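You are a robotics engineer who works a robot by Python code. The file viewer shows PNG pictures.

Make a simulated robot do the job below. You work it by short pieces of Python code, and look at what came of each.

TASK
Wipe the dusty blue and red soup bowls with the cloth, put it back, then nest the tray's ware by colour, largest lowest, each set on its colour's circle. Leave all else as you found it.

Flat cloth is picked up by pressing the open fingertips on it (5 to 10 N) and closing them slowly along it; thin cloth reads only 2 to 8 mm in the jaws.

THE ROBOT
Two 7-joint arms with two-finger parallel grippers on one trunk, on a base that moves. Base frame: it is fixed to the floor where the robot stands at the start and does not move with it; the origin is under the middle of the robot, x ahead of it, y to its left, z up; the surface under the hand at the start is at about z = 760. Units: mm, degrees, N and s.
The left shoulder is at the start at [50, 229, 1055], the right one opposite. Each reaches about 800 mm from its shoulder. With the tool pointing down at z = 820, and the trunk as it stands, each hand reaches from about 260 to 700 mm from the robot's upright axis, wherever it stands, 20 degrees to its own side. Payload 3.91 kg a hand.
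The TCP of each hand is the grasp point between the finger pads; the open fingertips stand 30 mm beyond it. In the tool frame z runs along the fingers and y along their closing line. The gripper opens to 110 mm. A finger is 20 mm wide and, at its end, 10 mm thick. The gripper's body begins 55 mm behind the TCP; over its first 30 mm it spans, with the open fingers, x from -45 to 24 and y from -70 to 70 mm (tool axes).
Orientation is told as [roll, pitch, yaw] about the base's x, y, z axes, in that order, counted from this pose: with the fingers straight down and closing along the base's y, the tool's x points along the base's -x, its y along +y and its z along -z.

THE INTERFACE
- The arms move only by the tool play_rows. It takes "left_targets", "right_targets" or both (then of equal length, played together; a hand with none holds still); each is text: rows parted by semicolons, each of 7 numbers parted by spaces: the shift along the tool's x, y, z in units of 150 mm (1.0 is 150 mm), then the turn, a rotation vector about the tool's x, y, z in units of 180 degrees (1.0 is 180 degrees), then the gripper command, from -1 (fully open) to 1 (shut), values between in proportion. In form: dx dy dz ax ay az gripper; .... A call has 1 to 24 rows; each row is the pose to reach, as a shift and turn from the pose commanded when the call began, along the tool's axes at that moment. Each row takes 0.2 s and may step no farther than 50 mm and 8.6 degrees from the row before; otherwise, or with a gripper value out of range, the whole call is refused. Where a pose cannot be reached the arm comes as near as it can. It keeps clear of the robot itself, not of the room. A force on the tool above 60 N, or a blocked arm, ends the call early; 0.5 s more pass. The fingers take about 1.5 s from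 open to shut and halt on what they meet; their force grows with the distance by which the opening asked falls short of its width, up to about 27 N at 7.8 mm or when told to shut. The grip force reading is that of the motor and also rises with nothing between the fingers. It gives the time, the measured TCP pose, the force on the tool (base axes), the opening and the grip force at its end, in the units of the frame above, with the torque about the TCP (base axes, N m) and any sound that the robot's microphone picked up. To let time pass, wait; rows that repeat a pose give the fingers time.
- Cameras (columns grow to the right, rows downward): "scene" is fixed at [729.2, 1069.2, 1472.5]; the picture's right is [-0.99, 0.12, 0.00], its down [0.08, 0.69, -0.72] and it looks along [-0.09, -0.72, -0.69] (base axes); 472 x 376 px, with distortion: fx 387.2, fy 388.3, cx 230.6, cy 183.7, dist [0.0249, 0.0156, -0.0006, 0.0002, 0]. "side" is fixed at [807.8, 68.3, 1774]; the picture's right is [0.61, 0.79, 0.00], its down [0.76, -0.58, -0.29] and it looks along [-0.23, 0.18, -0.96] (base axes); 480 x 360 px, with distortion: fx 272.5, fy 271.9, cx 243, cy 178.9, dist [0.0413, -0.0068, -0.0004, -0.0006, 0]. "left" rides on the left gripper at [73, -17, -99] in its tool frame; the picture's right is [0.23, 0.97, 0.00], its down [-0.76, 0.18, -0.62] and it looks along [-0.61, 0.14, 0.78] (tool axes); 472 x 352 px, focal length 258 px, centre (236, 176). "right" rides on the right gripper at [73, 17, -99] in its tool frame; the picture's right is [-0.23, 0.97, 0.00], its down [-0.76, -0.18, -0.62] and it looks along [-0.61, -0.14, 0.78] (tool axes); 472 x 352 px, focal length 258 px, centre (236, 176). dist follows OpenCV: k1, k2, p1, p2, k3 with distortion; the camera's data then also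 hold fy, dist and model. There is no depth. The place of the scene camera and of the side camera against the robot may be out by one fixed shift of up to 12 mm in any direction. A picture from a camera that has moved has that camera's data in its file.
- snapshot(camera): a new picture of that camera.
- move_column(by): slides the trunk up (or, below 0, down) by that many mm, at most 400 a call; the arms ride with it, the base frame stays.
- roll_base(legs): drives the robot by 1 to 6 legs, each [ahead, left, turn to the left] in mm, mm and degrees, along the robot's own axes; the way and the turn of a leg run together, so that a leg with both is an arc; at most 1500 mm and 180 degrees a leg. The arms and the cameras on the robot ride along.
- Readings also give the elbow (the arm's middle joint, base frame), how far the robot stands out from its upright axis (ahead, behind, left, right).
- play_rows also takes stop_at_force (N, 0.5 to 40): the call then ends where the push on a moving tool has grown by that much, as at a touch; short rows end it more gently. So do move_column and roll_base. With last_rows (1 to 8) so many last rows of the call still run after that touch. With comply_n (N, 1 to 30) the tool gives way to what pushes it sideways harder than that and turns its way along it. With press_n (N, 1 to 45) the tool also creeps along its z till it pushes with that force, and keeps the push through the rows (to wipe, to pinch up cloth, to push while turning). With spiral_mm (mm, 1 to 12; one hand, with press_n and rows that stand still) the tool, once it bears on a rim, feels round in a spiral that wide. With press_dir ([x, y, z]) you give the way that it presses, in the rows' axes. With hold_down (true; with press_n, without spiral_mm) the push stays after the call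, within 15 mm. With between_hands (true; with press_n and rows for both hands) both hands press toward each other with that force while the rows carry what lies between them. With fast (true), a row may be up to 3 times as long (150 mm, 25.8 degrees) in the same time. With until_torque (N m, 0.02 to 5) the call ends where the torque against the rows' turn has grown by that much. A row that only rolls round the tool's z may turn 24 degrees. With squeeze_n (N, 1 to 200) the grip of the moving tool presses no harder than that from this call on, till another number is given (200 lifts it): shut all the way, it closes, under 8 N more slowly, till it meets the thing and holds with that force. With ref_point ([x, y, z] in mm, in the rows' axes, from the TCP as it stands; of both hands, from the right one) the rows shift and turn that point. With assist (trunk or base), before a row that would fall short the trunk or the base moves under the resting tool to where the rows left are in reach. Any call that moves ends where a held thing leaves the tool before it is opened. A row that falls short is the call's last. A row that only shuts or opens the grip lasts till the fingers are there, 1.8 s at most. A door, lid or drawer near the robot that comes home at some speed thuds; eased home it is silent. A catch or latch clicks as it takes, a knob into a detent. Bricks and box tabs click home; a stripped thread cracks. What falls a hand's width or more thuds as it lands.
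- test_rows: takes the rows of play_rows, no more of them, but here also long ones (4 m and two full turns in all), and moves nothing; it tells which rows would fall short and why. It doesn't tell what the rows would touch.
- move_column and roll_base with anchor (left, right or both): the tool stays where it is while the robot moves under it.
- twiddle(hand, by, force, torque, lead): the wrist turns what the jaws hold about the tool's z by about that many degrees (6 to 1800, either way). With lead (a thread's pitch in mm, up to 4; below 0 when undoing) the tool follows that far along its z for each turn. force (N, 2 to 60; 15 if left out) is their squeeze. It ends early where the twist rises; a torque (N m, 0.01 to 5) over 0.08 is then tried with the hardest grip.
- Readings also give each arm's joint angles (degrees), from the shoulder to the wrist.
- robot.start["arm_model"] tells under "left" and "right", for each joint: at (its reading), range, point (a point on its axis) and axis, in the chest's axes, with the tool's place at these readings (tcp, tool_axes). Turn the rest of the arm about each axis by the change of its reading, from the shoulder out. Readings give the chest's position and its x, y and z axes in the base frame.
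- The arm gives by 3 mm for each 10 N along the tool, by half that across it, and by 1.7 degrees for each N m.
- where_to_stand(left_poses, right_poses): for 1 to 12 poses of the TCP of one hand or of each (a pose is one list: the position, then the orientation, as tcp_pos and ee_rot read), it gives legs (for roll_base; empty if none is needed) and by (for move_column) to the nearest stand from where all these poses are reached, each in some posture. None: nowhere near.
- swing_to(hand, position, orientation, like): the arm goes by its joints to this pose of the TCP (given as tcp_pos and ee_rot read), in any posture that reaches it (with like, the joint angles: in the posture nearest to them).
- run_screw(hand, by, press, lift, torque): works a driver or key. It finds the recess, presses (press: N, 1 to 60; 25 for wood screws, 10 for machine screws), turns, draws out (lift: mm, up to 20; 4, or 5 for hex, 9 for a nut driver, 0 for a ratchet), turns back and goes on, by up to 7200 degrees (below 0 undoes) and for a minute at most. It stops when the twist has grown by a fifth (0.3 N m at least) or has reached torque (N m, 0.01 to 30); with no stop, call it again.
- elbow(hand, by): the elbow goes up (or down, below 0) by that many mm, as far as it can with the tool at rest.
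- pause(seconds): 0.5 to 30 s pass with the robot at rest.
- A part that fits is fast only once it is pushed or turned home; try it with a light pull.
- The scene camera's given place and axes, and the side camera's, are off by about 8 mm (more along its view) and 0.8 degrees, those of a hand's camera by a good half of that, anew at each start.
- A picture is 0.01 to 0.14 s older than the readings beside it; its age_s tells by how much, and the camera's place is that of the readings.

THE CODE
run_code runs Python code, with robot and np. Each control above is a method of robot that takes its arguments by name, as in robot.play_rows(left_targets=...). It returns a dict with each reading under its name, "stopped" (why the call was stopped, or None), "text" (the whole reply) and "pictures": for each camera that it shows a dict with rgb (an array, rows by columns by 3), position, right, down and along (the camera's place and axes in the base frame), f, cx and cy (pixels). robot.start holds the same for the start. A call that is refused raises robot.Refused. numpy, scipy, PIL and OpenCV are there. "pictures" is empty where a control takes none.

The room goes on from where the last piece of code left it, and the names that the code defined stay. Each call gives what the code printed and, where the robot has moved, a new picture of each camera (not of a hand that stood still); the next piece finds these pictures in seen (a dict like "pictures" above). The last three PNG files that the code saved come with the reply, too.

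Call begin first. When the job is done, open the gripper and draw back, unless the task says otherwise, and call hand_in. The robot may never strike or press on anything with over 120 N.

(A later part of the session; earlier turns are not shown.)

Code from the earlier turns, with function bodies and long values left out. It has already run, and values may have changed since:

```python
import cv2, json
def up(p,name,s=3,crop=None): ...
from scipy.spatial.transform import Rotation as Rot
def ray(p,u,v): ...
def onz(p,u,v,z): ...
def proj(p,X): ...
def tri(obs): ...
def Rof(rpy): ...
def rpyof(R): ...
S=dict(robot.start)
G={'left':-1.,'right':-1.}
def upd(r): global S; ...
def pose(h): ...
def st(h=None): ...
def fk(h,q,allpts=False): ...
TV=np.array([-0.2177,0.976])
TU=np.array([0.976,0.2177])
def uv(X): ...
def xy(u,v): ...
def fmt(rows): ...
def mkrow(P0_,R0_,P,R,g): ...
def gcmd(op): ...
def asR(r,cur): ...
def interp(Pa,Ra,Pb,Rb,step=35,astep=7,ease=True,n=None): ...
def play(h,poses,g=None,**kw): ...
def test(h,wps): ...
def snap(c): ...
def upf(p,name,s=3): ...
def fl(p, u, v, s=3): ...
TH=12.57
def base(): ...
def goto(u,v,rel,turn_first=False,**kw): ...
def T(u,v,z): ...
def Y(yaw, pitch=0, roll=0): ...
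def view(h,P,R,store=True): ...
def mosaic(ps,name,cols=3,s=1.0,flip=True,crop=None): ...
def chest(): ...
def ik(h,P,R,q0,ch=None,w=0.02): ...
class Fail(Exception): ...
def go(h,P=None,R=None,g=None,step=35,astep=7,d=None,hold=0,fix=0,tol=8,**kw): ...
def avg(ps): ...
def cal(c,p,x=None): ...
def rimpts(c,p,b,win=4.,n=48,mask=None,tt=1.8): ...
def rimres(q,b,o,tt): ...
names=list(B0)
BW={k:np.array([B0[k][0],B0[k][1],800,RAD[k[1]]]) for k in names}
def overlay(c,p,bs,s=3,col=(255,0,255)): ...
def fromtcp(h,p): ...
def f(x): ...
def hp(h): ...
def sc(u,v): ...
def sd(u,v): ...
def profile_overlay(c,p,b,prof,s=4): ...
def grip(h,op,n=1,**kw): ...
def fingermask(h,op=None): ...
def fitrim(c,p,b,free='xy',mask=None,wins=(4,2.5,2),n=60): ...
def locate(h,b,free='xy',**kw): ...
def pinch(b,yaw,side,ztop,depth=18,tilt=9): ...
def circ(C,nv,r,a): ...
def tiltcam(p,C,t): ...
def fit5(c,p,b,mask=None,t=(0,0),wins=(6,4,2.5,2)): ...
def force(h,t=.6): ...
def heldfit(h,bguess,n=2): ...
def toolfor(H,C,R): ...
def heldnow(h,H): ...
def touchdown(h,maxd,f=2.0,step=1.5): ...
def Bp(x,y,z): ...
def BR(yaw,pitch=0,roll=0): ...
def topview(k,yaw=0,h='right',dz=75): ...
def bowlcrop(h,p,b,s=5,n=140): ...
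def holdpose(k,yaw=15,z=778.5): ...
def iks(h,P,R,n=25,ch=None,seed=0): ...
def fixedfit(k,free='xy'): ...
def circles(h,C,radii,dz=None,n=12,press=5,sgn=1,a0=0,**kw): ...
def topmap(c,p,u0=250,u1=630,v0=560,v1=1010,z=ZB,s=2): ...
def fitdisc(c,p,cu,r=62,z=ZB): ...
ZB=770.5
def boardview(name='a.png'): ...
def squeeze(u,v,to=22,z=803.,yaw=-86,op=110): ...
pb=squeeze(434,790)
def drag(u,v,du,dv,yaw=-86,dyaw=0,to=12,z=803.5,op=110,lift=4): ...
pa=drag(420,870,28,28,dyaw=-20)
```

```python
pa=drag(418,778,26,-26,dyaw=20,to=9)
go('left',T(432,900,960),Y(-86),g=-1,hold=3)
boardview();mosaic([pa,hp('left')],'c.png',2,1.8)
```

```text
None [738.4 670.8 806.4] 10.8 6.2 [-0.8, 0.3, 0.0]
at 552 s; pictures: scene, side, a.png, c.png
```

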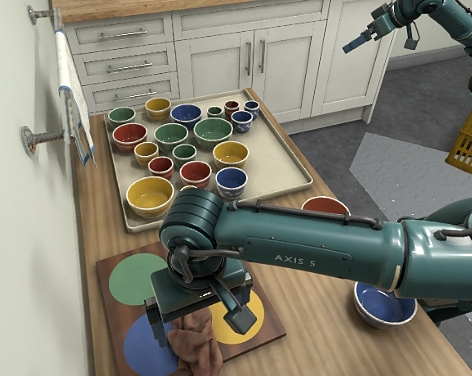

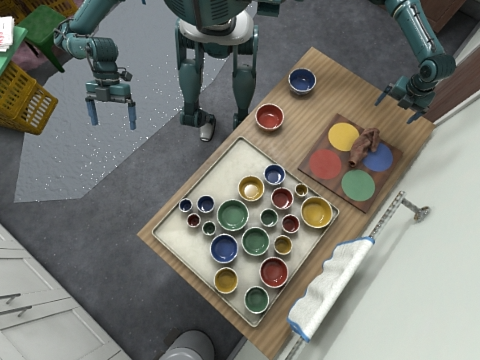

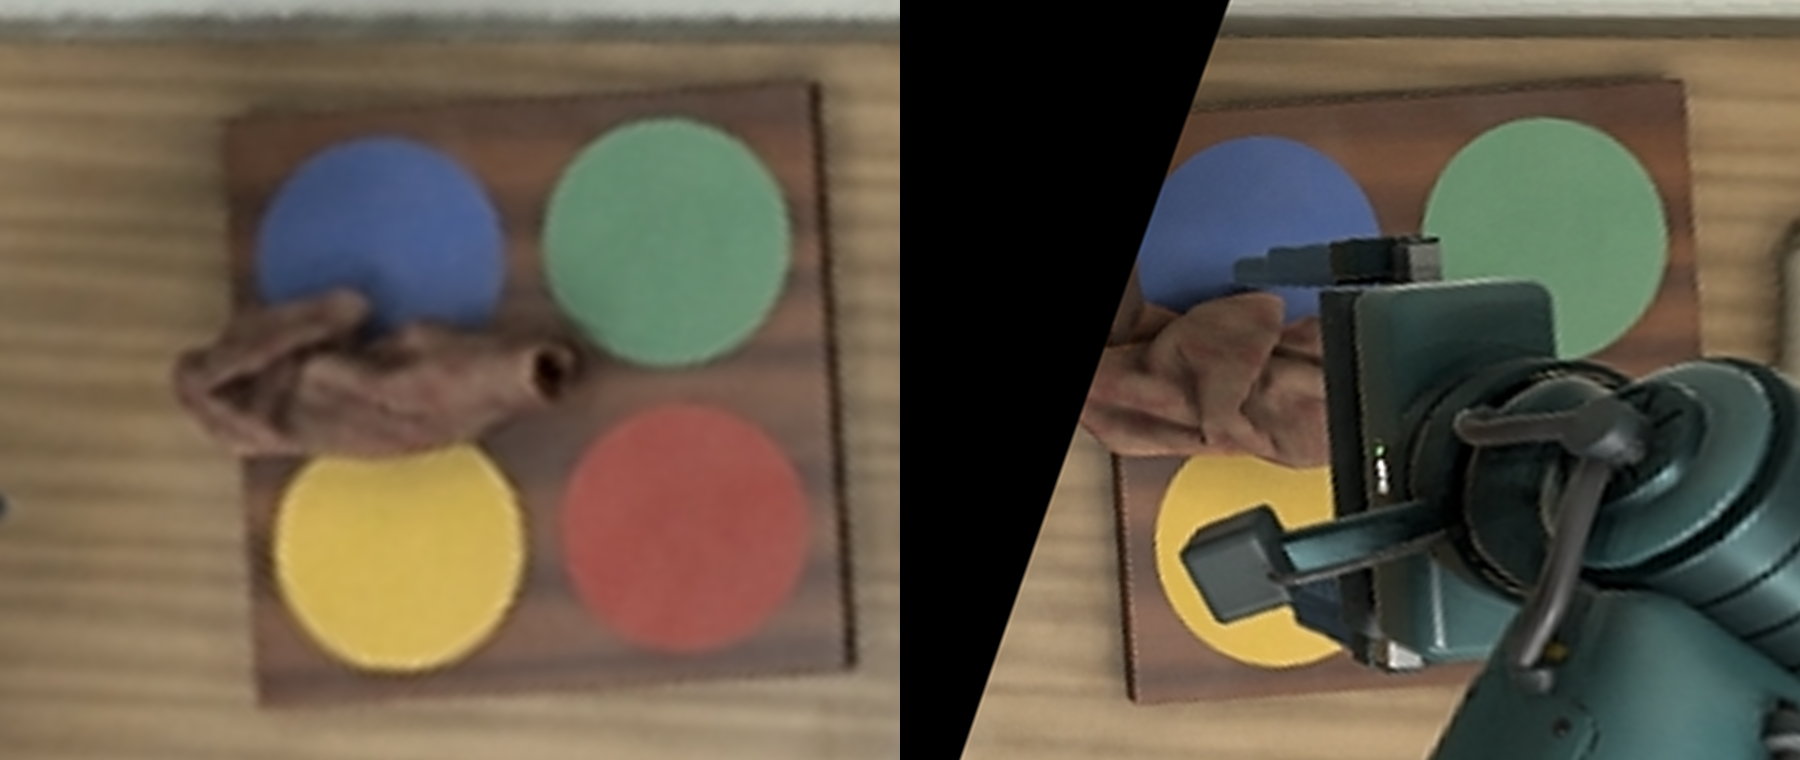

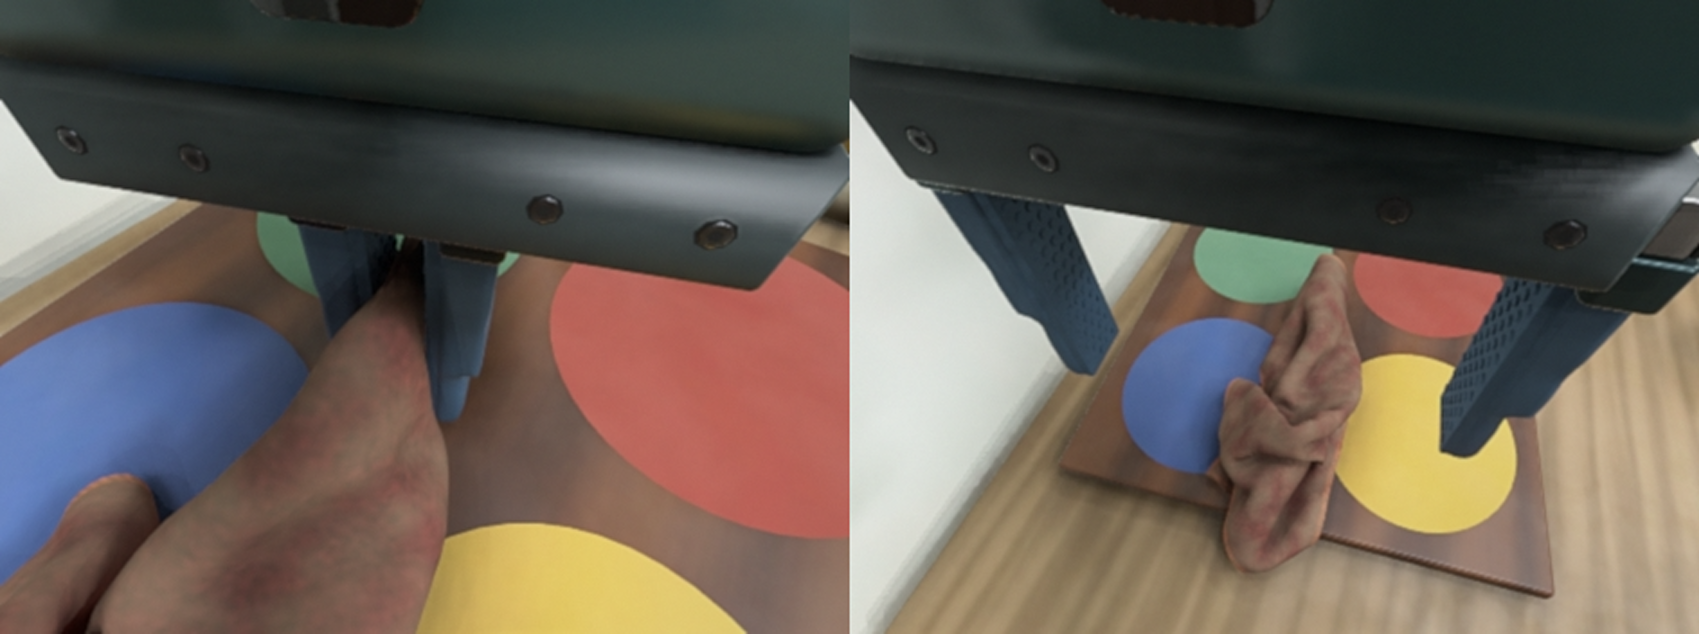

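```python
pa=squeeze(434,836,to=16)
go('left',T(432,900,960),Y(-86),g=-1,hold=3)
boardview();mosaic([pa,hp('left')],'c.png',2,1.8)
```

```text
None [740.5 729.2 804.8] 17.4 4.6 [1.1, 0.5, 2.6]
at 567 s; pictures: scene, side, a.png, c.png
```

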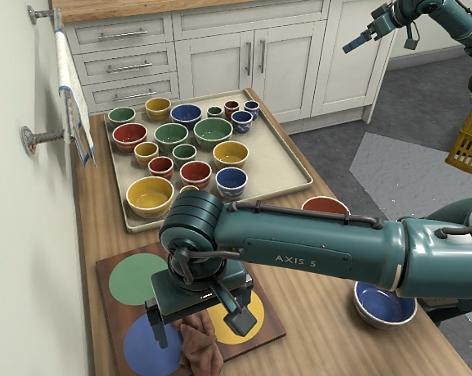

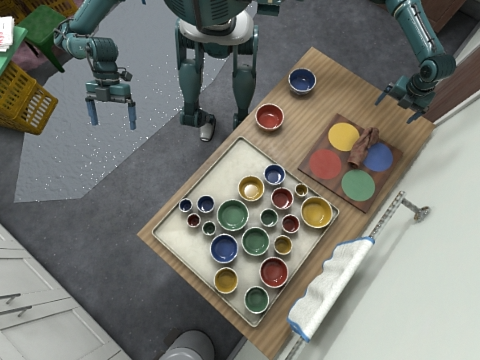

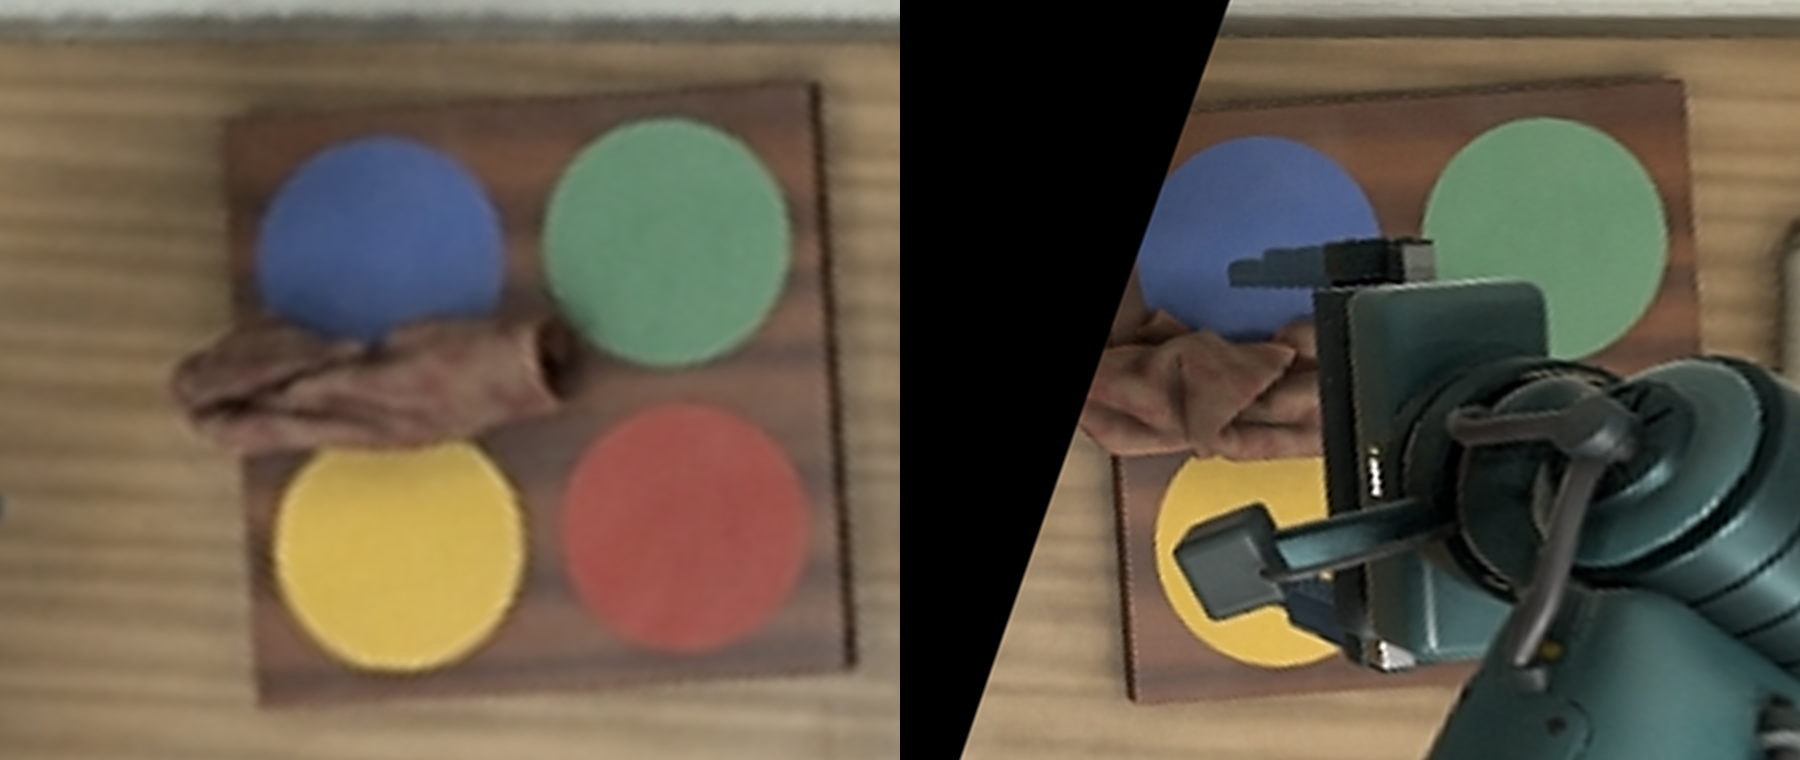

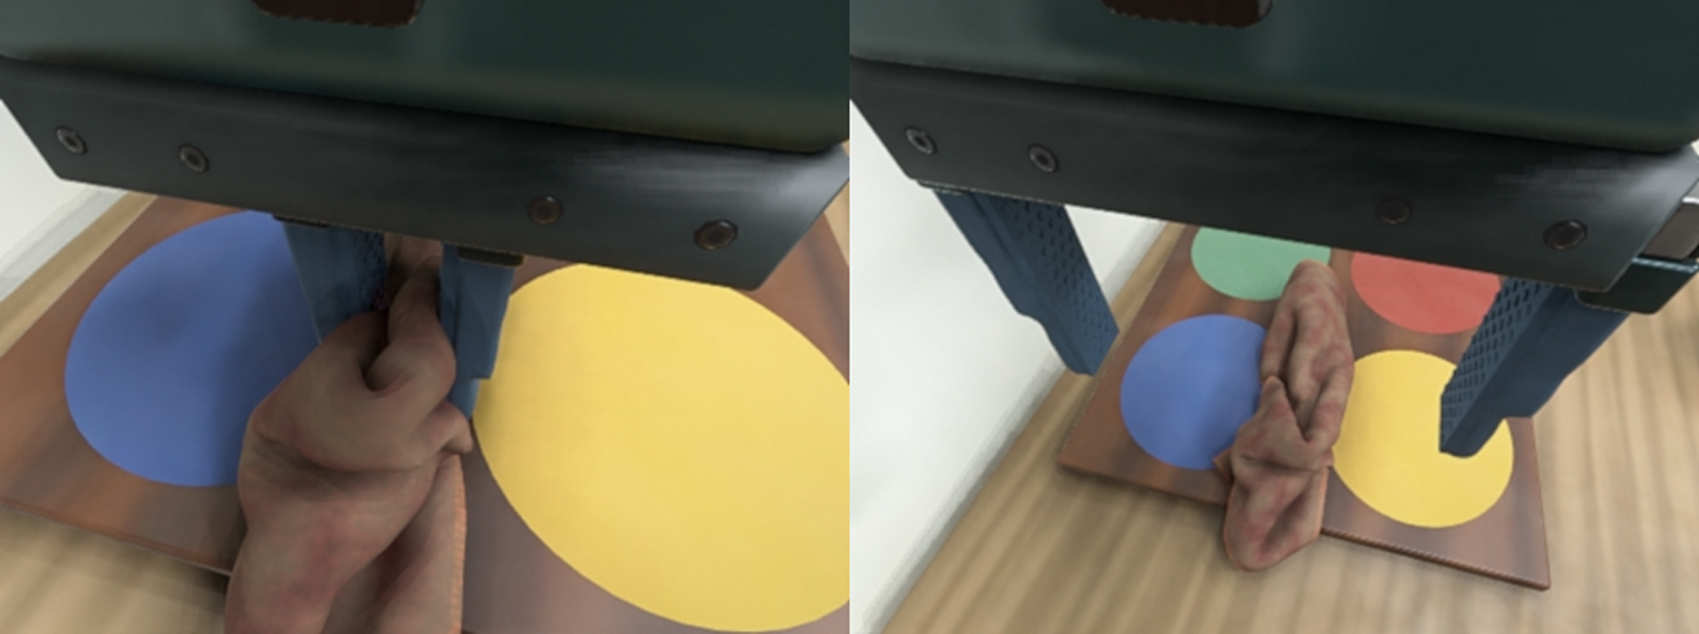

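```python
go('left',T(350,640,980),Y(-70),step=30)
print(test('left',[(T(40,430,980),Y(-80)),(T(-30,430,980),Y(-170,0)),(T(-30,430,980),Y(-200,0))])['text'])
a=snap('side');b=snap('scene')
up(a,'a.png',6,(160,0,330,160));up(b,'b.png',6,(320,170,472,376))
def edge_line(c,p,s,crop,name,us=(0,-30,-60),z=470):
    im=cv2.resize(p['rgb'][crop[1]:crop[3],crop[0]:crop[2]],None,fx=s,fy=s,interpolation=cv2.INTER_CUBIC)
    for u,col in zip(us,[(255,0,0),(255,255,0),(0,255,0)]):
        w=(proj(cal(c,p),[T(u,v,z) for v in np.arange(500,1100,10)])-crop[:2]+.5)*s
        for x in w: cv2.circle(im,(int(x[0]),int(x[1])),2,col,-1)
    up(im,name,1)
edge_line('side',a,6,np.array((160,0,330,160)),'a.png');edge_line('scene',b,6,np.array((320,170,472,376)),'b.png')
```

```text
every row is in reach
at 570 s; pictures: scene, left, side, a.png, b.png
```

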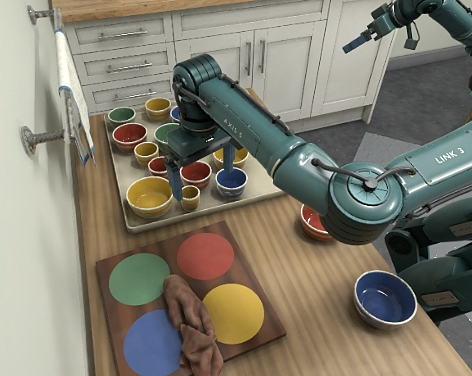

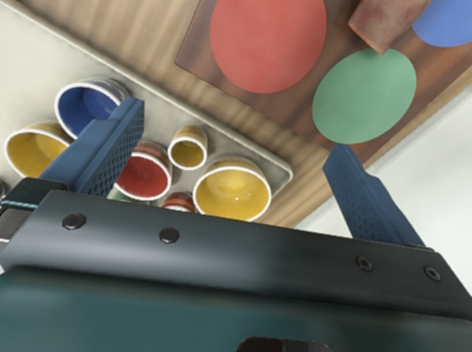

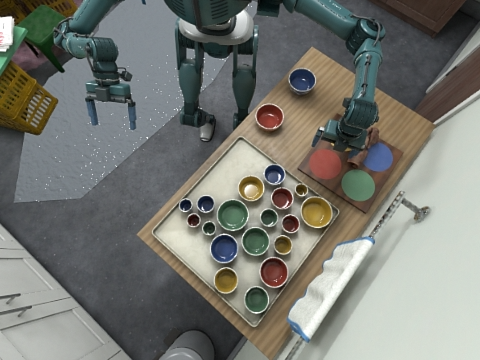

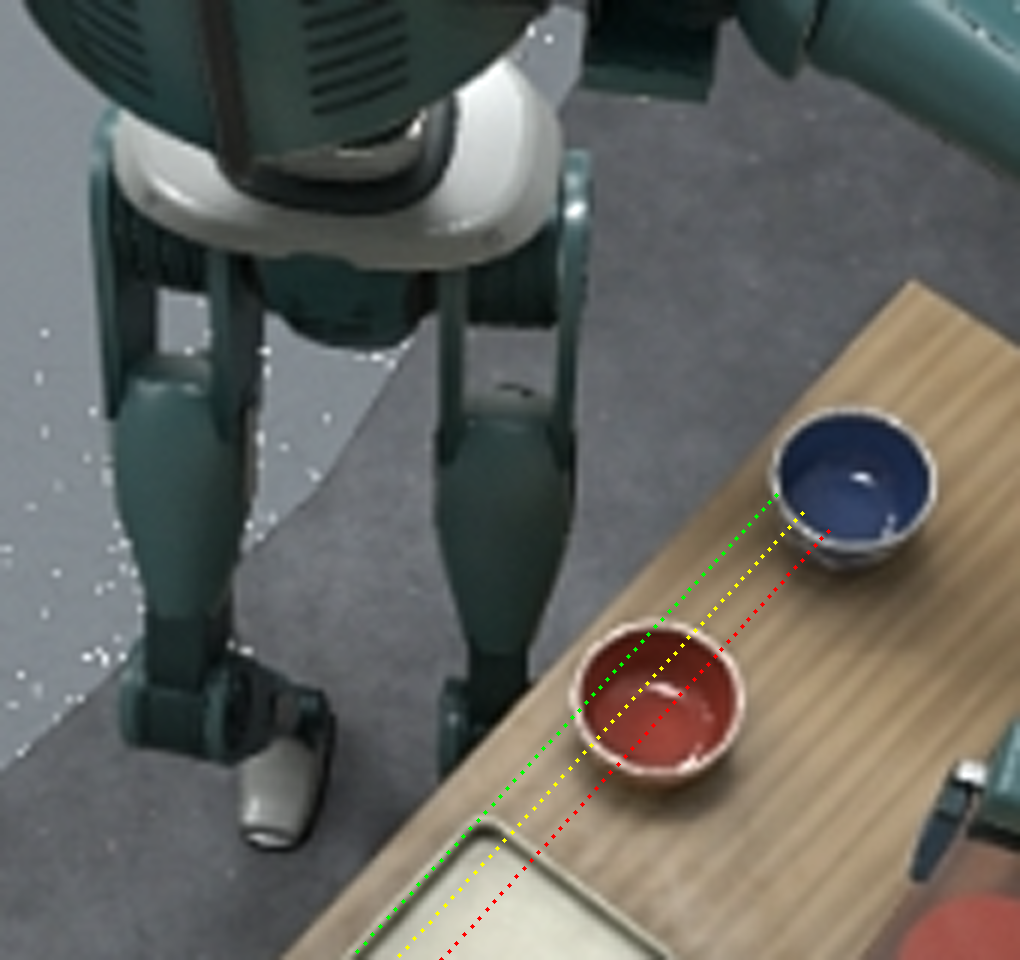

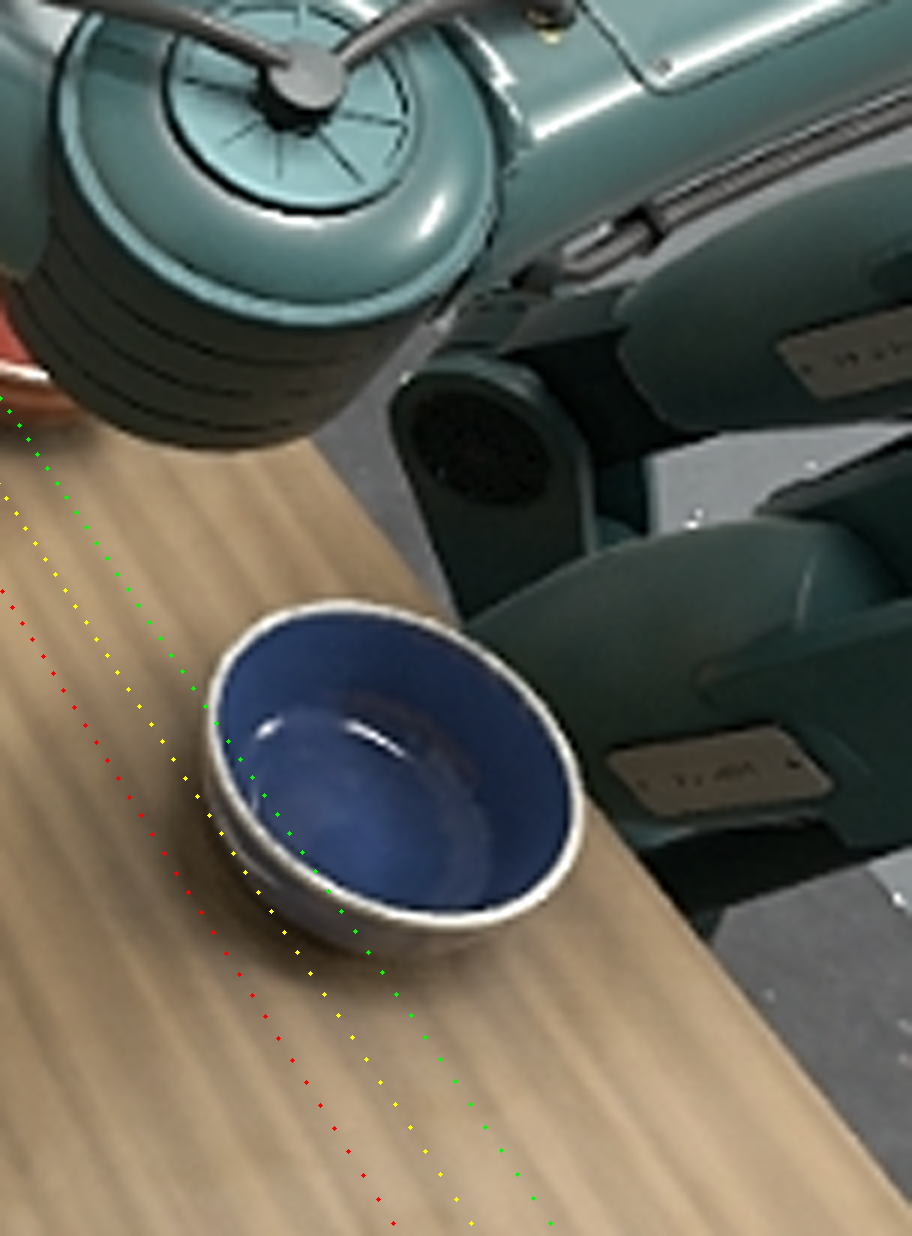

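```python
REL=-64.;UA=-300.
def shoulder():
    c,A=chest();return c+A@np.array([50,229,0])
def wrist(P,R): return np.array(P)-R[:,2]*190
def reachinfo(P,R,sh=None):
    sh=shoulder() if sh is None else sh
    d=wrist(P,R)-sh;du,dv=d[:2]@TU,d[:2]@TV
    return np.linalg.norm(d),np.hypot(du,dv),np.degrees(np.arctan2(dv,du))-(base()[2]-TH)
def stand_for(P,R,D=500,force=False):
    d,dh,ang=reachinfo(P,R)
    if not force and d<588 and dh>380 and -12<ang<66 and abs(base()[2]-TH-REL)<4: return
    w=uv(wrist(P,R));a=np.radians(-REL);su=UA+50*np.cos(a)+229*np.sin(a);sv=-50*np.sin(a)+229*np.cos(a)
    du=w[0]-su;dv=max(np.sqrt(max(D*D-du*du,0)),35 if du>560 else 90)
    b=uv(base())
    if uv(pose('left')[0])[0]>425: 
        Pc,Rc=pose('left');go('left',d=[*(TU*(420-uv(Pc)[0])),0],step=25)
    r=goto(UA,w[1]+dv-sv,REL)
    if r and r['stopped']: raise Fail(r['stopped'])
    print('reach',np.round(reachinfo(P,R),1))
ONTRAY=[k for k in names if k not in('B5','R5')]
def clearance(k,yaw,ys):
    """ys: list of (y0,y1) finger spans from the bowl's centre along tool y"""
    R=Y(yaw);c=BW[k][:2];best=99
    pts_=np.array([c+R[:2,0]*x+R[:2,1]*y for y0,y1 in ys for y in np.linspace(y0,y1,3) for x in np.linspace(-10.5,10.5,7)])
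    for j in ONTRAY:
        if j!=k: best=min(best,(np.linalg.norm(pts_-BW[j][:2],axis=1)-BW[j][3]-1.8).min())
    return best
def safego(P,R,**kw):
    t=test('left',[(P,R)])['text']
    if not t.startswith('every'): print(t);raise Fail('not in reach')
    return go('left',P,R,**kw)
def pick_pinch(k,yaw,side,op=26):
    b=BW[k];zt=b[2]+2
    P,R=pinch(b,yaw,side,zt,tilt=11);up_=-R[:,2]
    stand_for(P,R)
    safego(P+up_*45+[0,0,65],R,g=gcmd(op),step=35);go('left',P+up_*40,R,hold=2,step=20,fix=1)
    r,p=locate('left',b);print(k,r,b)
    if r[0] is None or np.linalg.norm(r[0]-b)>5: raise Fail('bowl not where expected')
    BW[k]=b=(r[0]*2+b)/3
    P,R=pinch(b,yaw,side,zt,tilt=11)
    go('left',P,R,step=10,stop_at_force=4)
    if S['stopped']: raise Fail('touched')
    grip('left',0,2,squeeze_n=200);print('op',S['left_opening'],S['left_grasp_force'])
    go('left',d=[0,0,25],step=8);go('left',d=[0,0,85],step=20,hold=2)
    if k in ONTRAY: ONTRAY.remove(k)
    return heldfit('left',b+[0,0,110,0])
go('left',T(300,560,960),Y(-40),step=30)
H=pick_pinch('B5',-20,1);st('left')
```

```text
base uv [-307.24 1403.84] rel -64.4 None
reach [533.9 514.2  -4. ]
B5 (array([381.38, 712.93, 806.98,  54.28]), 42, 0.13) [380.81 711.36 806.98  54.28]
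op 3.7 26.8
held [378.93 714.74 916.17   0.32  -0.96] 48 0.06
left [387.7 769.7 931.2] [-11.   -0.1  -7.2] F [-0.4 -0.1 -1. ] T [0.08, -0.02, 0.0] op 3.5 gf 27.0 q [69.4, 28.2, -61.0, 73.3, 68.2, -90.9, 82.7] el [372.7, 1101.1, 1062.3]
t 588.0 base [-106.5, 1122.3, -51.8] chest [-106.8, 1126.8, 1153.5] out [635.0, 295.0, 434.0, 518.0] stopped None
at 588 s; pictures: scene, right, left, side
```

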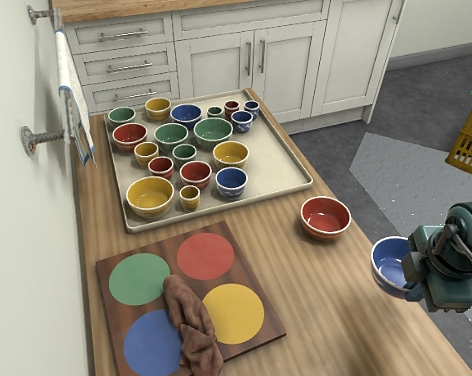

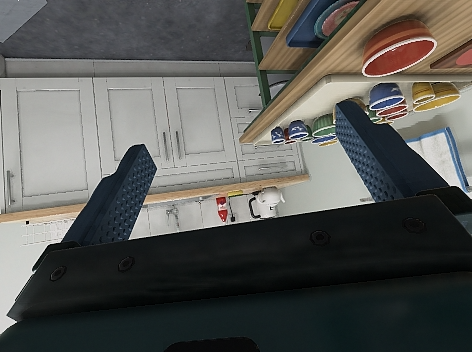

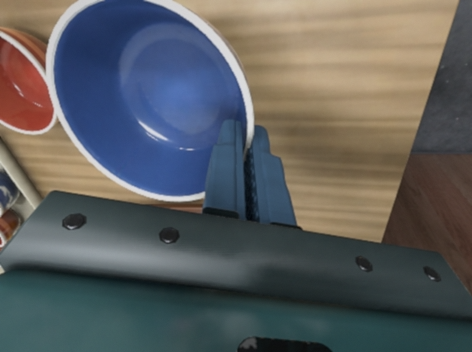

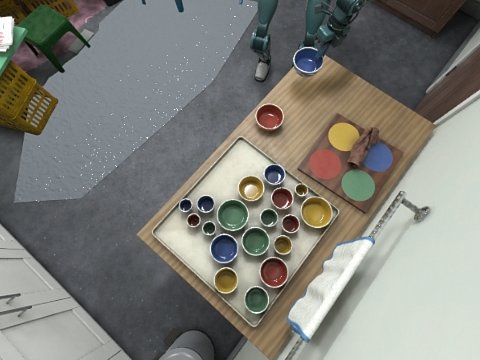

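```python
TG={'B':(506,826),'Y':(354,816.5),'G':(507.5,680),'R':(365.5,671.5)}
def Rz(a): return Rot.from_euler('z',a,degrees=True).as_matrix()
def curyaw():
    x=-pose('left')[1][:,0];return (np.degrees(np.arctan2(x[1],x[0]))-TH+180)%360-180
ZR5=807.4+(ZB-758.5)
def place_pinch(k,H,yaw):
    u,v=TG[k[0]];Rg=Rz(yaw-curyaw())@pose('left')[1]
    stand_for(*toolfor(H,T(u,v,ZR5),Rg))
    safego(*toolfor(H,T(u,v,915),Rg),step=28,astep=6)
    H=heldfit('left',[*heldnow('left',H),54.28])
    go('left',*toolfor(H,T(u,v,ZR5+25),Rg),step=15,fix=1)
    print(force('left'))
    go('left',*toolfor(H,T(u,v,ZR5+6),Rg),step=4,stop_at_force=3)
    if not S['stopped']: touchdown('left',12,f=2.2)
    c=heldnow('left',H);print('down',uv(c),c[2],force('left'),S['left_torque'])
    return H
H=place_pinch('B5',H,20);st('left')
boardview()
```

```text
base uv [-299.42  948.32] rel -63.9 None
reach [572.  555.9  54.5]
held [812.73 732.97 915.3    0.27   0.38] 48 0.07
[-0.1  0.4 -2.4]
STOP stopped in row 5 (left hand): the force on the tool changed by as much as was asked; the commanded pose now lies on the row's line, as far along as the tool got
down [506.39 827.28] 821.6737317779567 [ 0.8  0.3 -1.7] [0.07, 0.07, -0.03]
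left [785.6 784.5 835.9] [-12.1   0.8  32.4] F [ 0.8  0.3 -1.7] T [0.07, 0.07, -0.03] op 3.5 gf 27.4 q [44.8, 75.6, -54.6, 50.2, 95.8, -67.4, 53.0] el [486.5, 912.9, 1093.1]
t 603.6 base [0.4, 678.9, -51.3] chest [1.3, 682.5, 1149.5] out [509.0, 295.0, 730.0, 517.0] stopped None
at 604 s; pictures: scene, right, left, side, a.png
```

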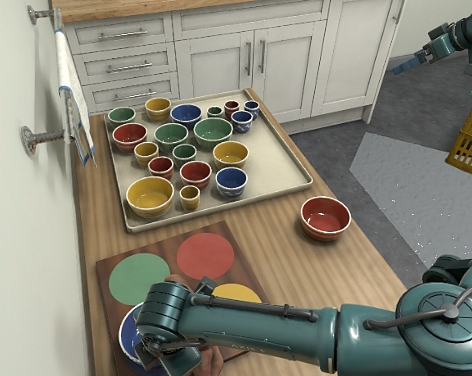

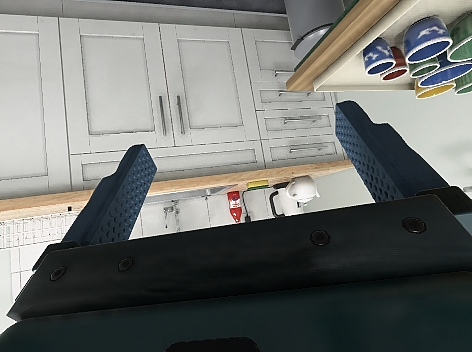

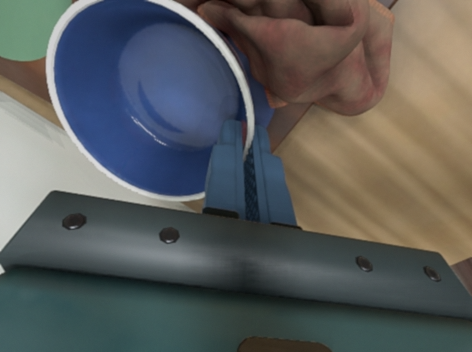

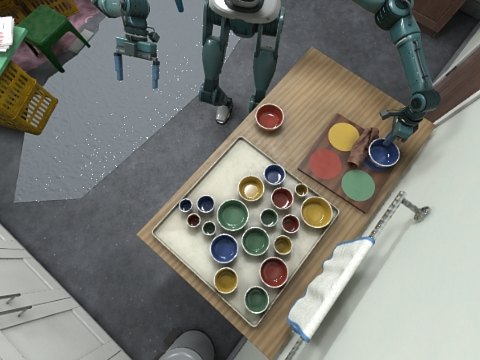

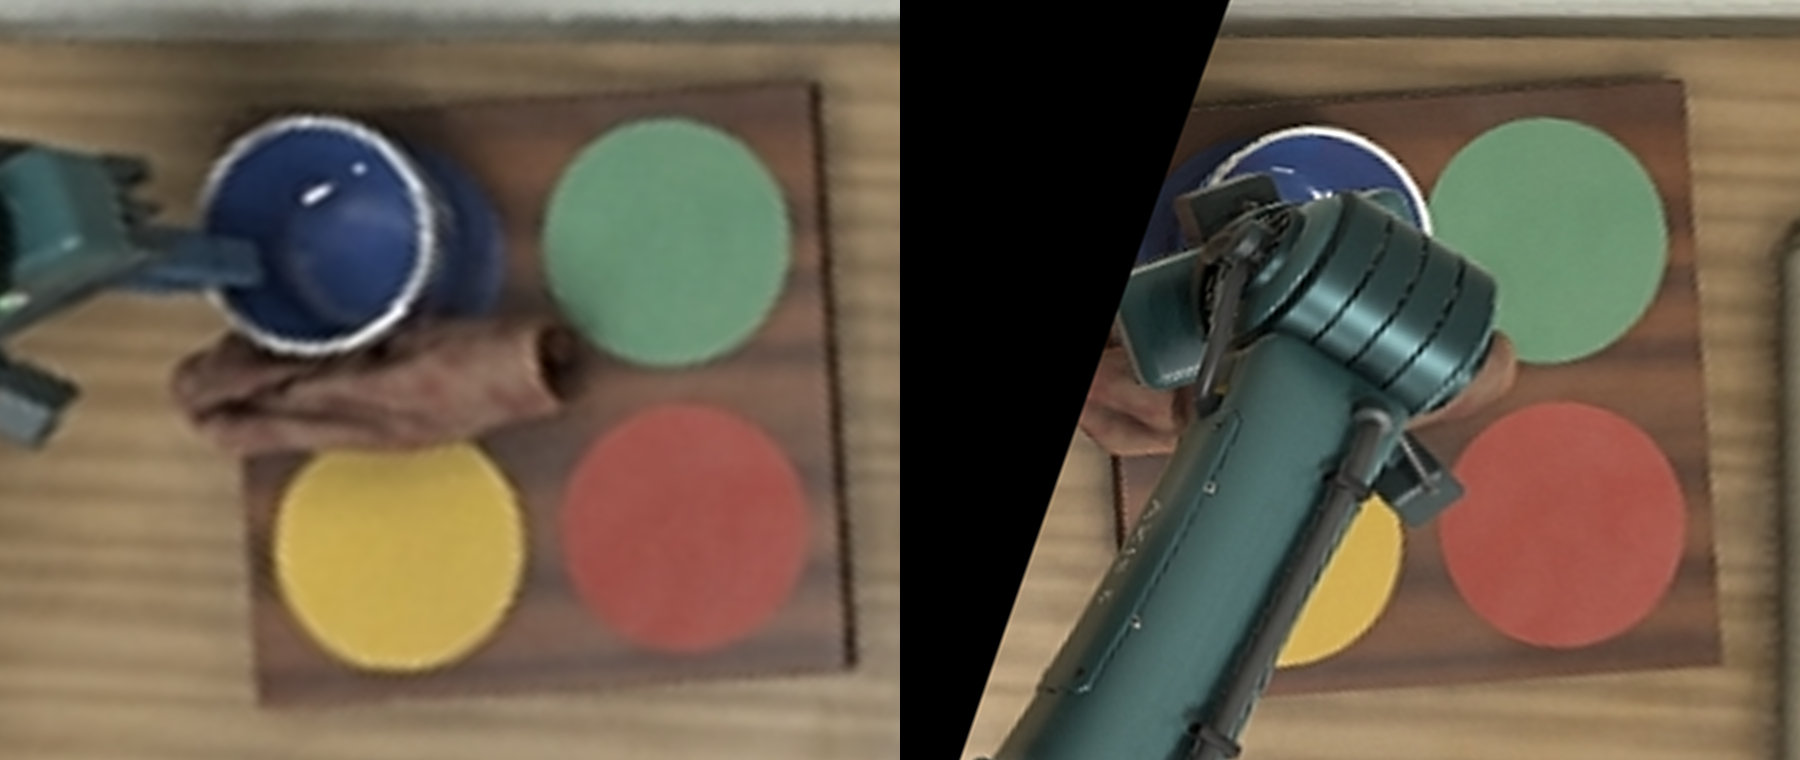

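```python
def settle(maxn=5,lim=-.7,dz=.8):
    for i in range(maxn):
        f=force('left',.8)
        if f[2]>lim: break
        go('left',d=[0,0,-dz])
    return f
def release_pinch(k,H):
    f=settle();c=heldnow('left',H);print('settled',uv(c),c[2],f)
    grip('left',22,2);Rc=pose('left')[1];go('left',d=-Rc[:,2]*45,step=10,hold=2)
    p=hp('left');x,n,e=fit5('left',p,[c[0],c[1],c[2],54.28],fingermask('left'));print(k,'stands',uv(x),x[2:],n,e)
    BW[k]=np.r_[x[:3],54.28];go('left',d=[0,0,50],step=25);return p
p=release_pinch('B5',H);upf(p,'a.png',2)
```

```text
settled [506.41 827.08] 821.4621834666415 [-0.4  0.5  1.7]
B5 stands [506.45 825.89] [820.66  -0.24  -0.46] 48 0.05
at 610 s; pictures: scene, left, side, a.png
```

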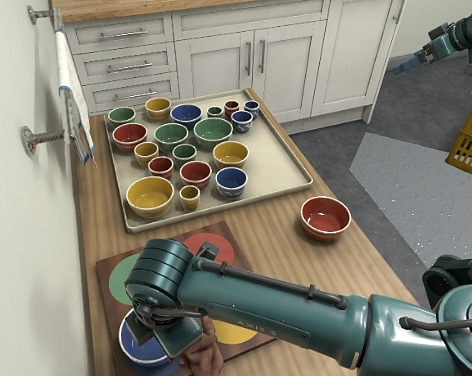

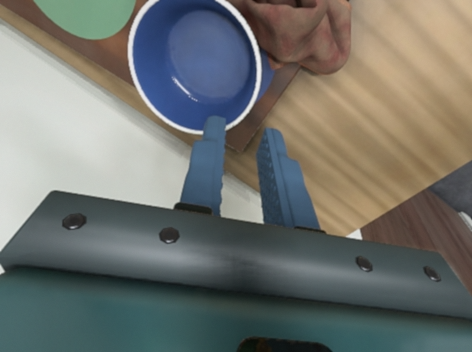

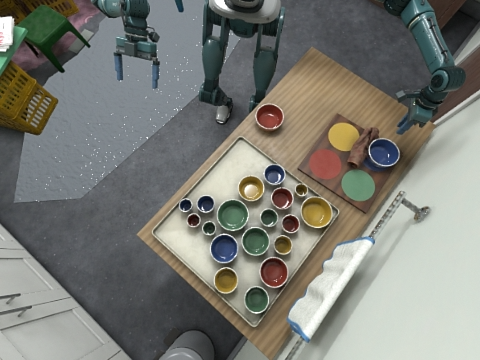

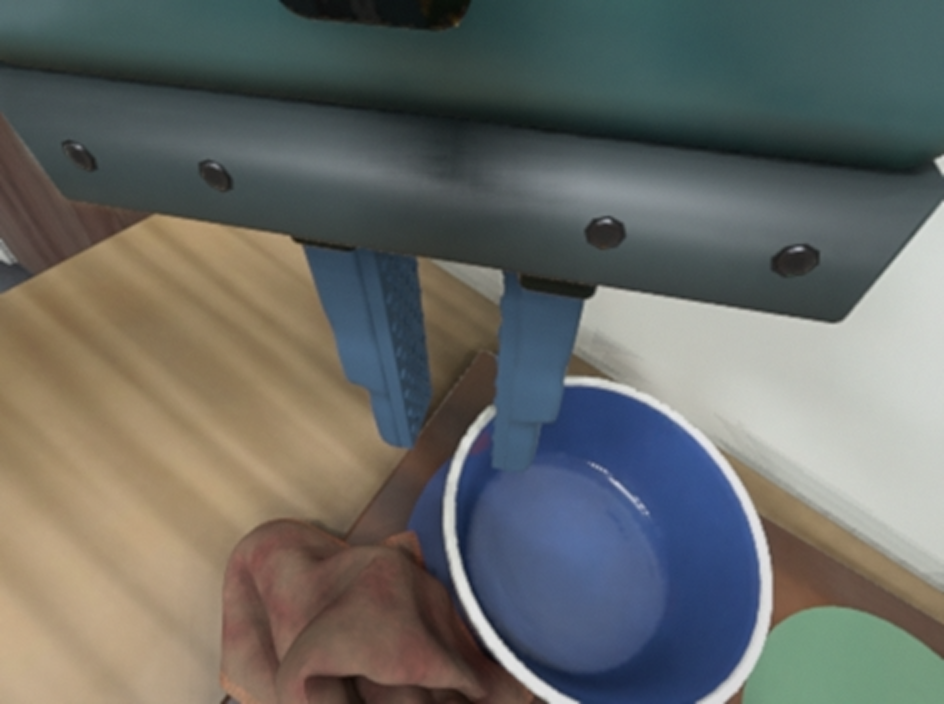

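```python
for k in ['G5','Y5']:
    print(k,[(yw,sd_,round(clearance(k,yw,[(sd_*64,sd_*82)]))) for sd_ in(1,-1) for yw in range(-120,61,15)])
ZR5=820.5
go('left',T(380,760,950),Y(-10),step=30)
H=pick_pinch('R5',-20,1)
H=place_pinch('R5',H,-150+180-30)
p=release_pinch('R5',H);st('left')
```

```text
G5 [(-120, 1, -4), (-105, 1, -10), (-90, 1, -10), (-75, 1, 0), (-60, 1, 13), (-45, 1, 13), (-30, 1, 12), (-15, 1, -6), (0, 1, -13), (15, 1, -13), (30, 1, -3), (45, 1, 16), (60, 1, 34), (-120, -1, 34), (-105, -1, 14), (-90, -1, -5), (-75, -1, -10), (-60, -1, -9), (-45, -1, 5), (-30, -1, -12), (-15, -1, -12), (0, -1, -1), (15, -1, -12), (30, -1, -12), (45, -1, -7), (60, -1, -4)]
Y5 [(-120, 1, 76), (-105, 1, 90), (-90, 1, 99), (-75, 1, 99), (-60, 1, 99), (-45, 1, 99), (-30, 1, 91), (-15, 1, 76), (0, 1, 60), (15, 1, 43), (30, 1, 26), (45, 1, 5), (60, 1, -12), (-120, -1, -12), (-105, -1, -12), (-90, -1, -2), (-75, -1, 7), (-60, -1, 7), (-45, -1, -5), (-30, -1, -12), (-15, -1, -12), (0, -1, 4), (15, -1, 25), (30, -1, 42), (45, -1, 59), (60, -1, 76)]
base uv [-302.45 1184.64] rel -63.8 None
reach [525.9 506.1  -4.8]
R5 (array([431.55, 499.57, 807.42,  54.28]), 43, 0.25) [431.18 498.82 807.42  54.28]
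op 4.3 26.9
held [434.67 501.6  915.89   0.65   0.41] 49 0.05
base uv [-297.01  951.78] rel -64.1 None
reach [510.5 494.2  34.2]
held [708.68 553.44 914.78  -0.     0.15] 49 0.07
[ 0.2 -0.2 -1.6]
STOP stopped in row 7 (left hand): the force on the tool changed by as much as was asked; the commanded pose now lies on the row's line, as far along as the tool got
down [365.92 672.86] 821.9889326327724 [ 0.5 -0.4 -0.4] [0.07, 0.0, 0.0]
settled [366.04 672.86] 822.0847939105237 [-0.2 -0.8 -0.2]
R5 stands [365.5  673.28] [820.98  -0.3   -0.32] 50 0.05
left [693.  618.4 931. ] [-11.5  -0.7  12.4] F [-0.4 -0.9  0.4] T [0.0, 0.01, -0.01] op 22.2 gf 0.0 q [50.9, 70.5, -43.9, 80.5, 80.2, -85.4, 68.1] el [498.8, 891.1, 1088.9]
t 645.0 base [2.1, 682.8, -51.5] chest [1.3, 687.4, 1150.3] out [533.0, 295.0, 578.0, 518.0] stopped None
at 645 s; pictures: scene, right, left, side
```

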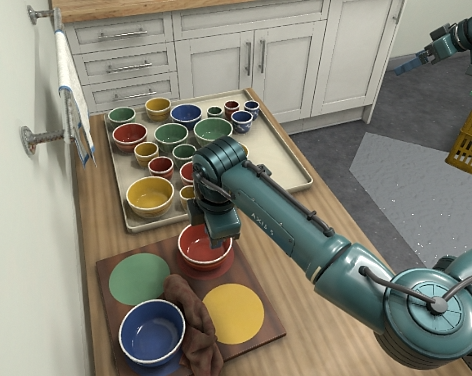

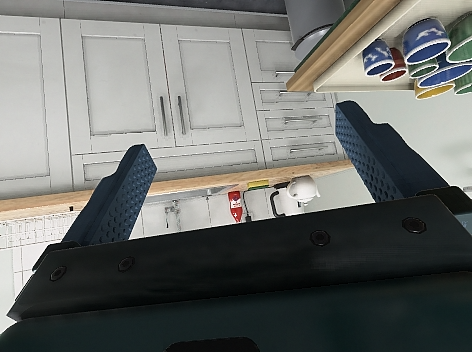

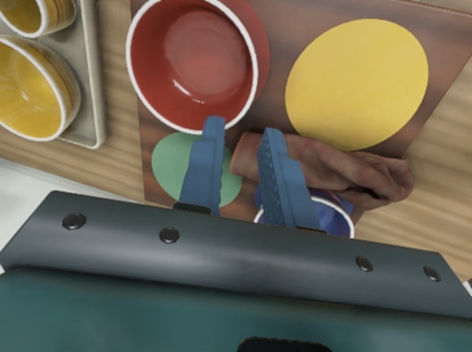

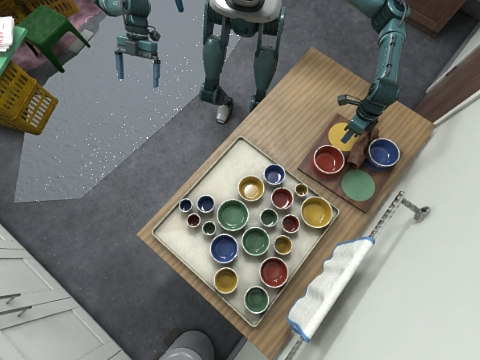

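```python
ZR5=821.
H=pick_pinch('Y5',0,1)
H=place_pinch('Y5',H,10)
p=release_pinch('Y5',H);st('left');upf(p,'a.png',2)
```

```text
base uv [-302.62  618.41] rel -64.1 None
reach [544.5 526.4  53.3]
Y5 (array([828.51, 388.31, 811.77,  54.28]), 41, 0.18) [828.05 387.66 811.77  54.28]
op 3.9 26.6
held [825.52 390.38 920.86   0.95  -0.65] 46 0.06
base uv [-295.46 1138.31] rel -64.9 None
reach [514.7 498.3  29.9]
held [666.32 692.44 914.51   0.11  -0.01] 47 0.09
[ 0.4 -0.6 -2.8]
STOP stopped in row 7 (left hand): the force on the tool changed by as much as was asked; the commanded pose now lies on the row's line, as far along as the tool got
down [353.75 817.14] 821.5884544962634 [-0.1 -0.7  0.2] [0.01, -0.03, -0.06]
settled [354.38 818.22] 821.2926353490903 [-0.6 -0.5 -0.3]
Y5 stands [353.5  816.23] [820.44  -0.55  -0.29] 48 0.08
left [642.5 753.3 927.4] [-11.9   0.1  22.6] F [-0.1 -0.1 -0.1] T [0.0, -0.04, -0.02] op 22.4 gf 0.2 q [49.5, 63.4, -38.7, 81.1, 72.3, -88.7, 83.0] el [463.9, 1037.4, 1064.5]
t 677.9 base [-37.2, 865.6, -52.3] chest [-36.5, 867.2, 1151.2] out [556.0, 295.0, 566.0, 518.0] stopped None
at 678 s; pictures: scene, right, left, side, a.png
```

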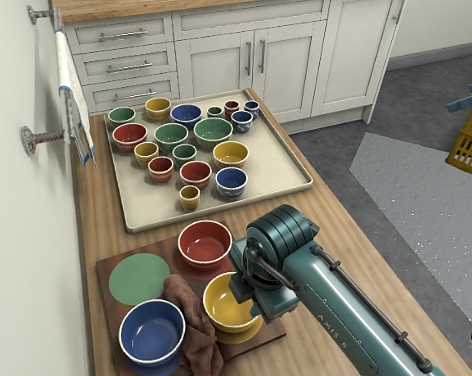

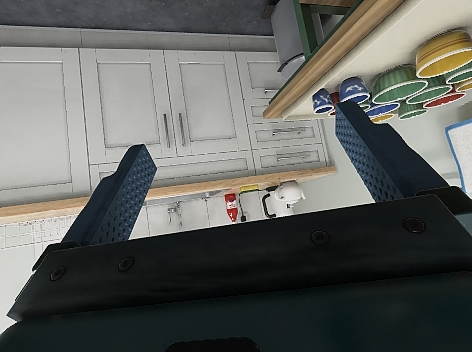

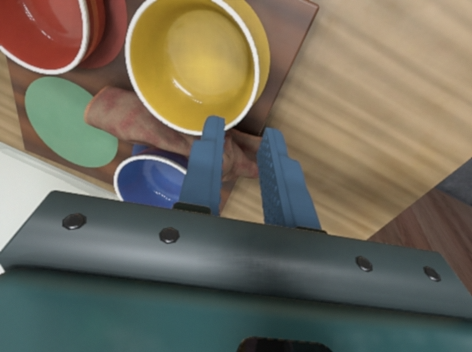

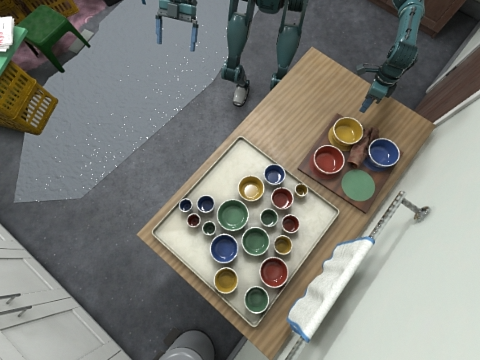

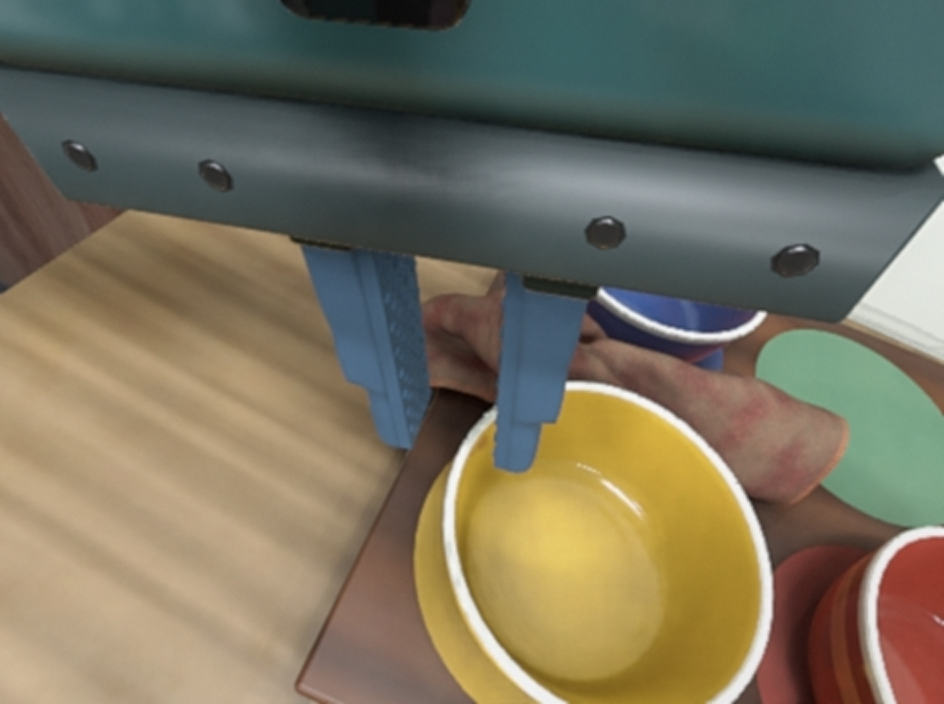

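```python
assert 'Y5' not in ONTRAY and S['left_opening']>15
go('left',T(330,620,950),Y(-50),step=30)
H=pick_pinch('G5',-120,-1)
H=place_pinch('G5',H,-25)
p=release_pinch('G5',H);st('left');upf(p,'a.png',2)
```

```text
time_s: 679.9
left_tcp_pos: [668.6, 595.7, 942.2]
left_ee_rot: [-4.5, -1.4, -14.3]
left_force: [0.3, 0.5, -0.3]
left_torque: [0.02, 0.01, -0.02]
left_opening: 22.4
left_grasp_force: 0.0
left_joint angles: [84.2, 21.2, -52.5, 12.5, 57.6, -88.6, 26.7]
left_elbow: [432.0, 794.5, 1134.2]
left hand out of reach, approached as far as the arm can: row 7 (row 7: the arm is stretched; short by 14.0 mm and 3.0 degrees)
right_tcp_pos: [75.7, 348.9, 1004.4]
right_ee_rot: [0.2, -44.8, -52.3]
right_force: [0.8, 0.0, 0.7]
right_torque: [-0.01, -0.01, 0.0]
right_opening: 109.9
right_grasp_force: 0.1
right_joint angles: [39.1, 46.5, -32.9, 129.5, 33.5, -93.8, 48.8]
right_elbow: [-267.2, 434.1, 991.0]
left joints allow a turn about the tool's z of: [200.0, -150.0]
trunk travel left (down, up): [-371.0, 132.0]
robot x, y, heading: [-37.2, 865.7, -52.3]
stands out: [698.0, 295.0, 455.0, 517.0]
chest position: [-36.3, 867.5, 1151.2]
chest axes: [[0.6128, -0.7902, 0.0], [0.7902, 0.6128, -0.0003], [0.0002, 0.0002, 1.0]]
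Traceback (most recent call last):
  File "code57", line 3, in <module>
    go('left',T(330,620,950),Y(-50),step=30)
    ~~^^^^^^^^^^^^^^^^^^^^^^^^^^^^^^^^^^^^^^
  File "code12", line 29, in go
    if e>tol or ea>3: print(r['text']);raise Fail('off by %.1f mm %.1f deg'%(e,ea))
                                       ^^^^^^^^^^^^^^^^^^^^^^^^^^^^^^^^^^^^^^^^^^^^
Fail: off by 101.6 mm 23.5 deg
at 680 s; pictures: scene, left, side
```

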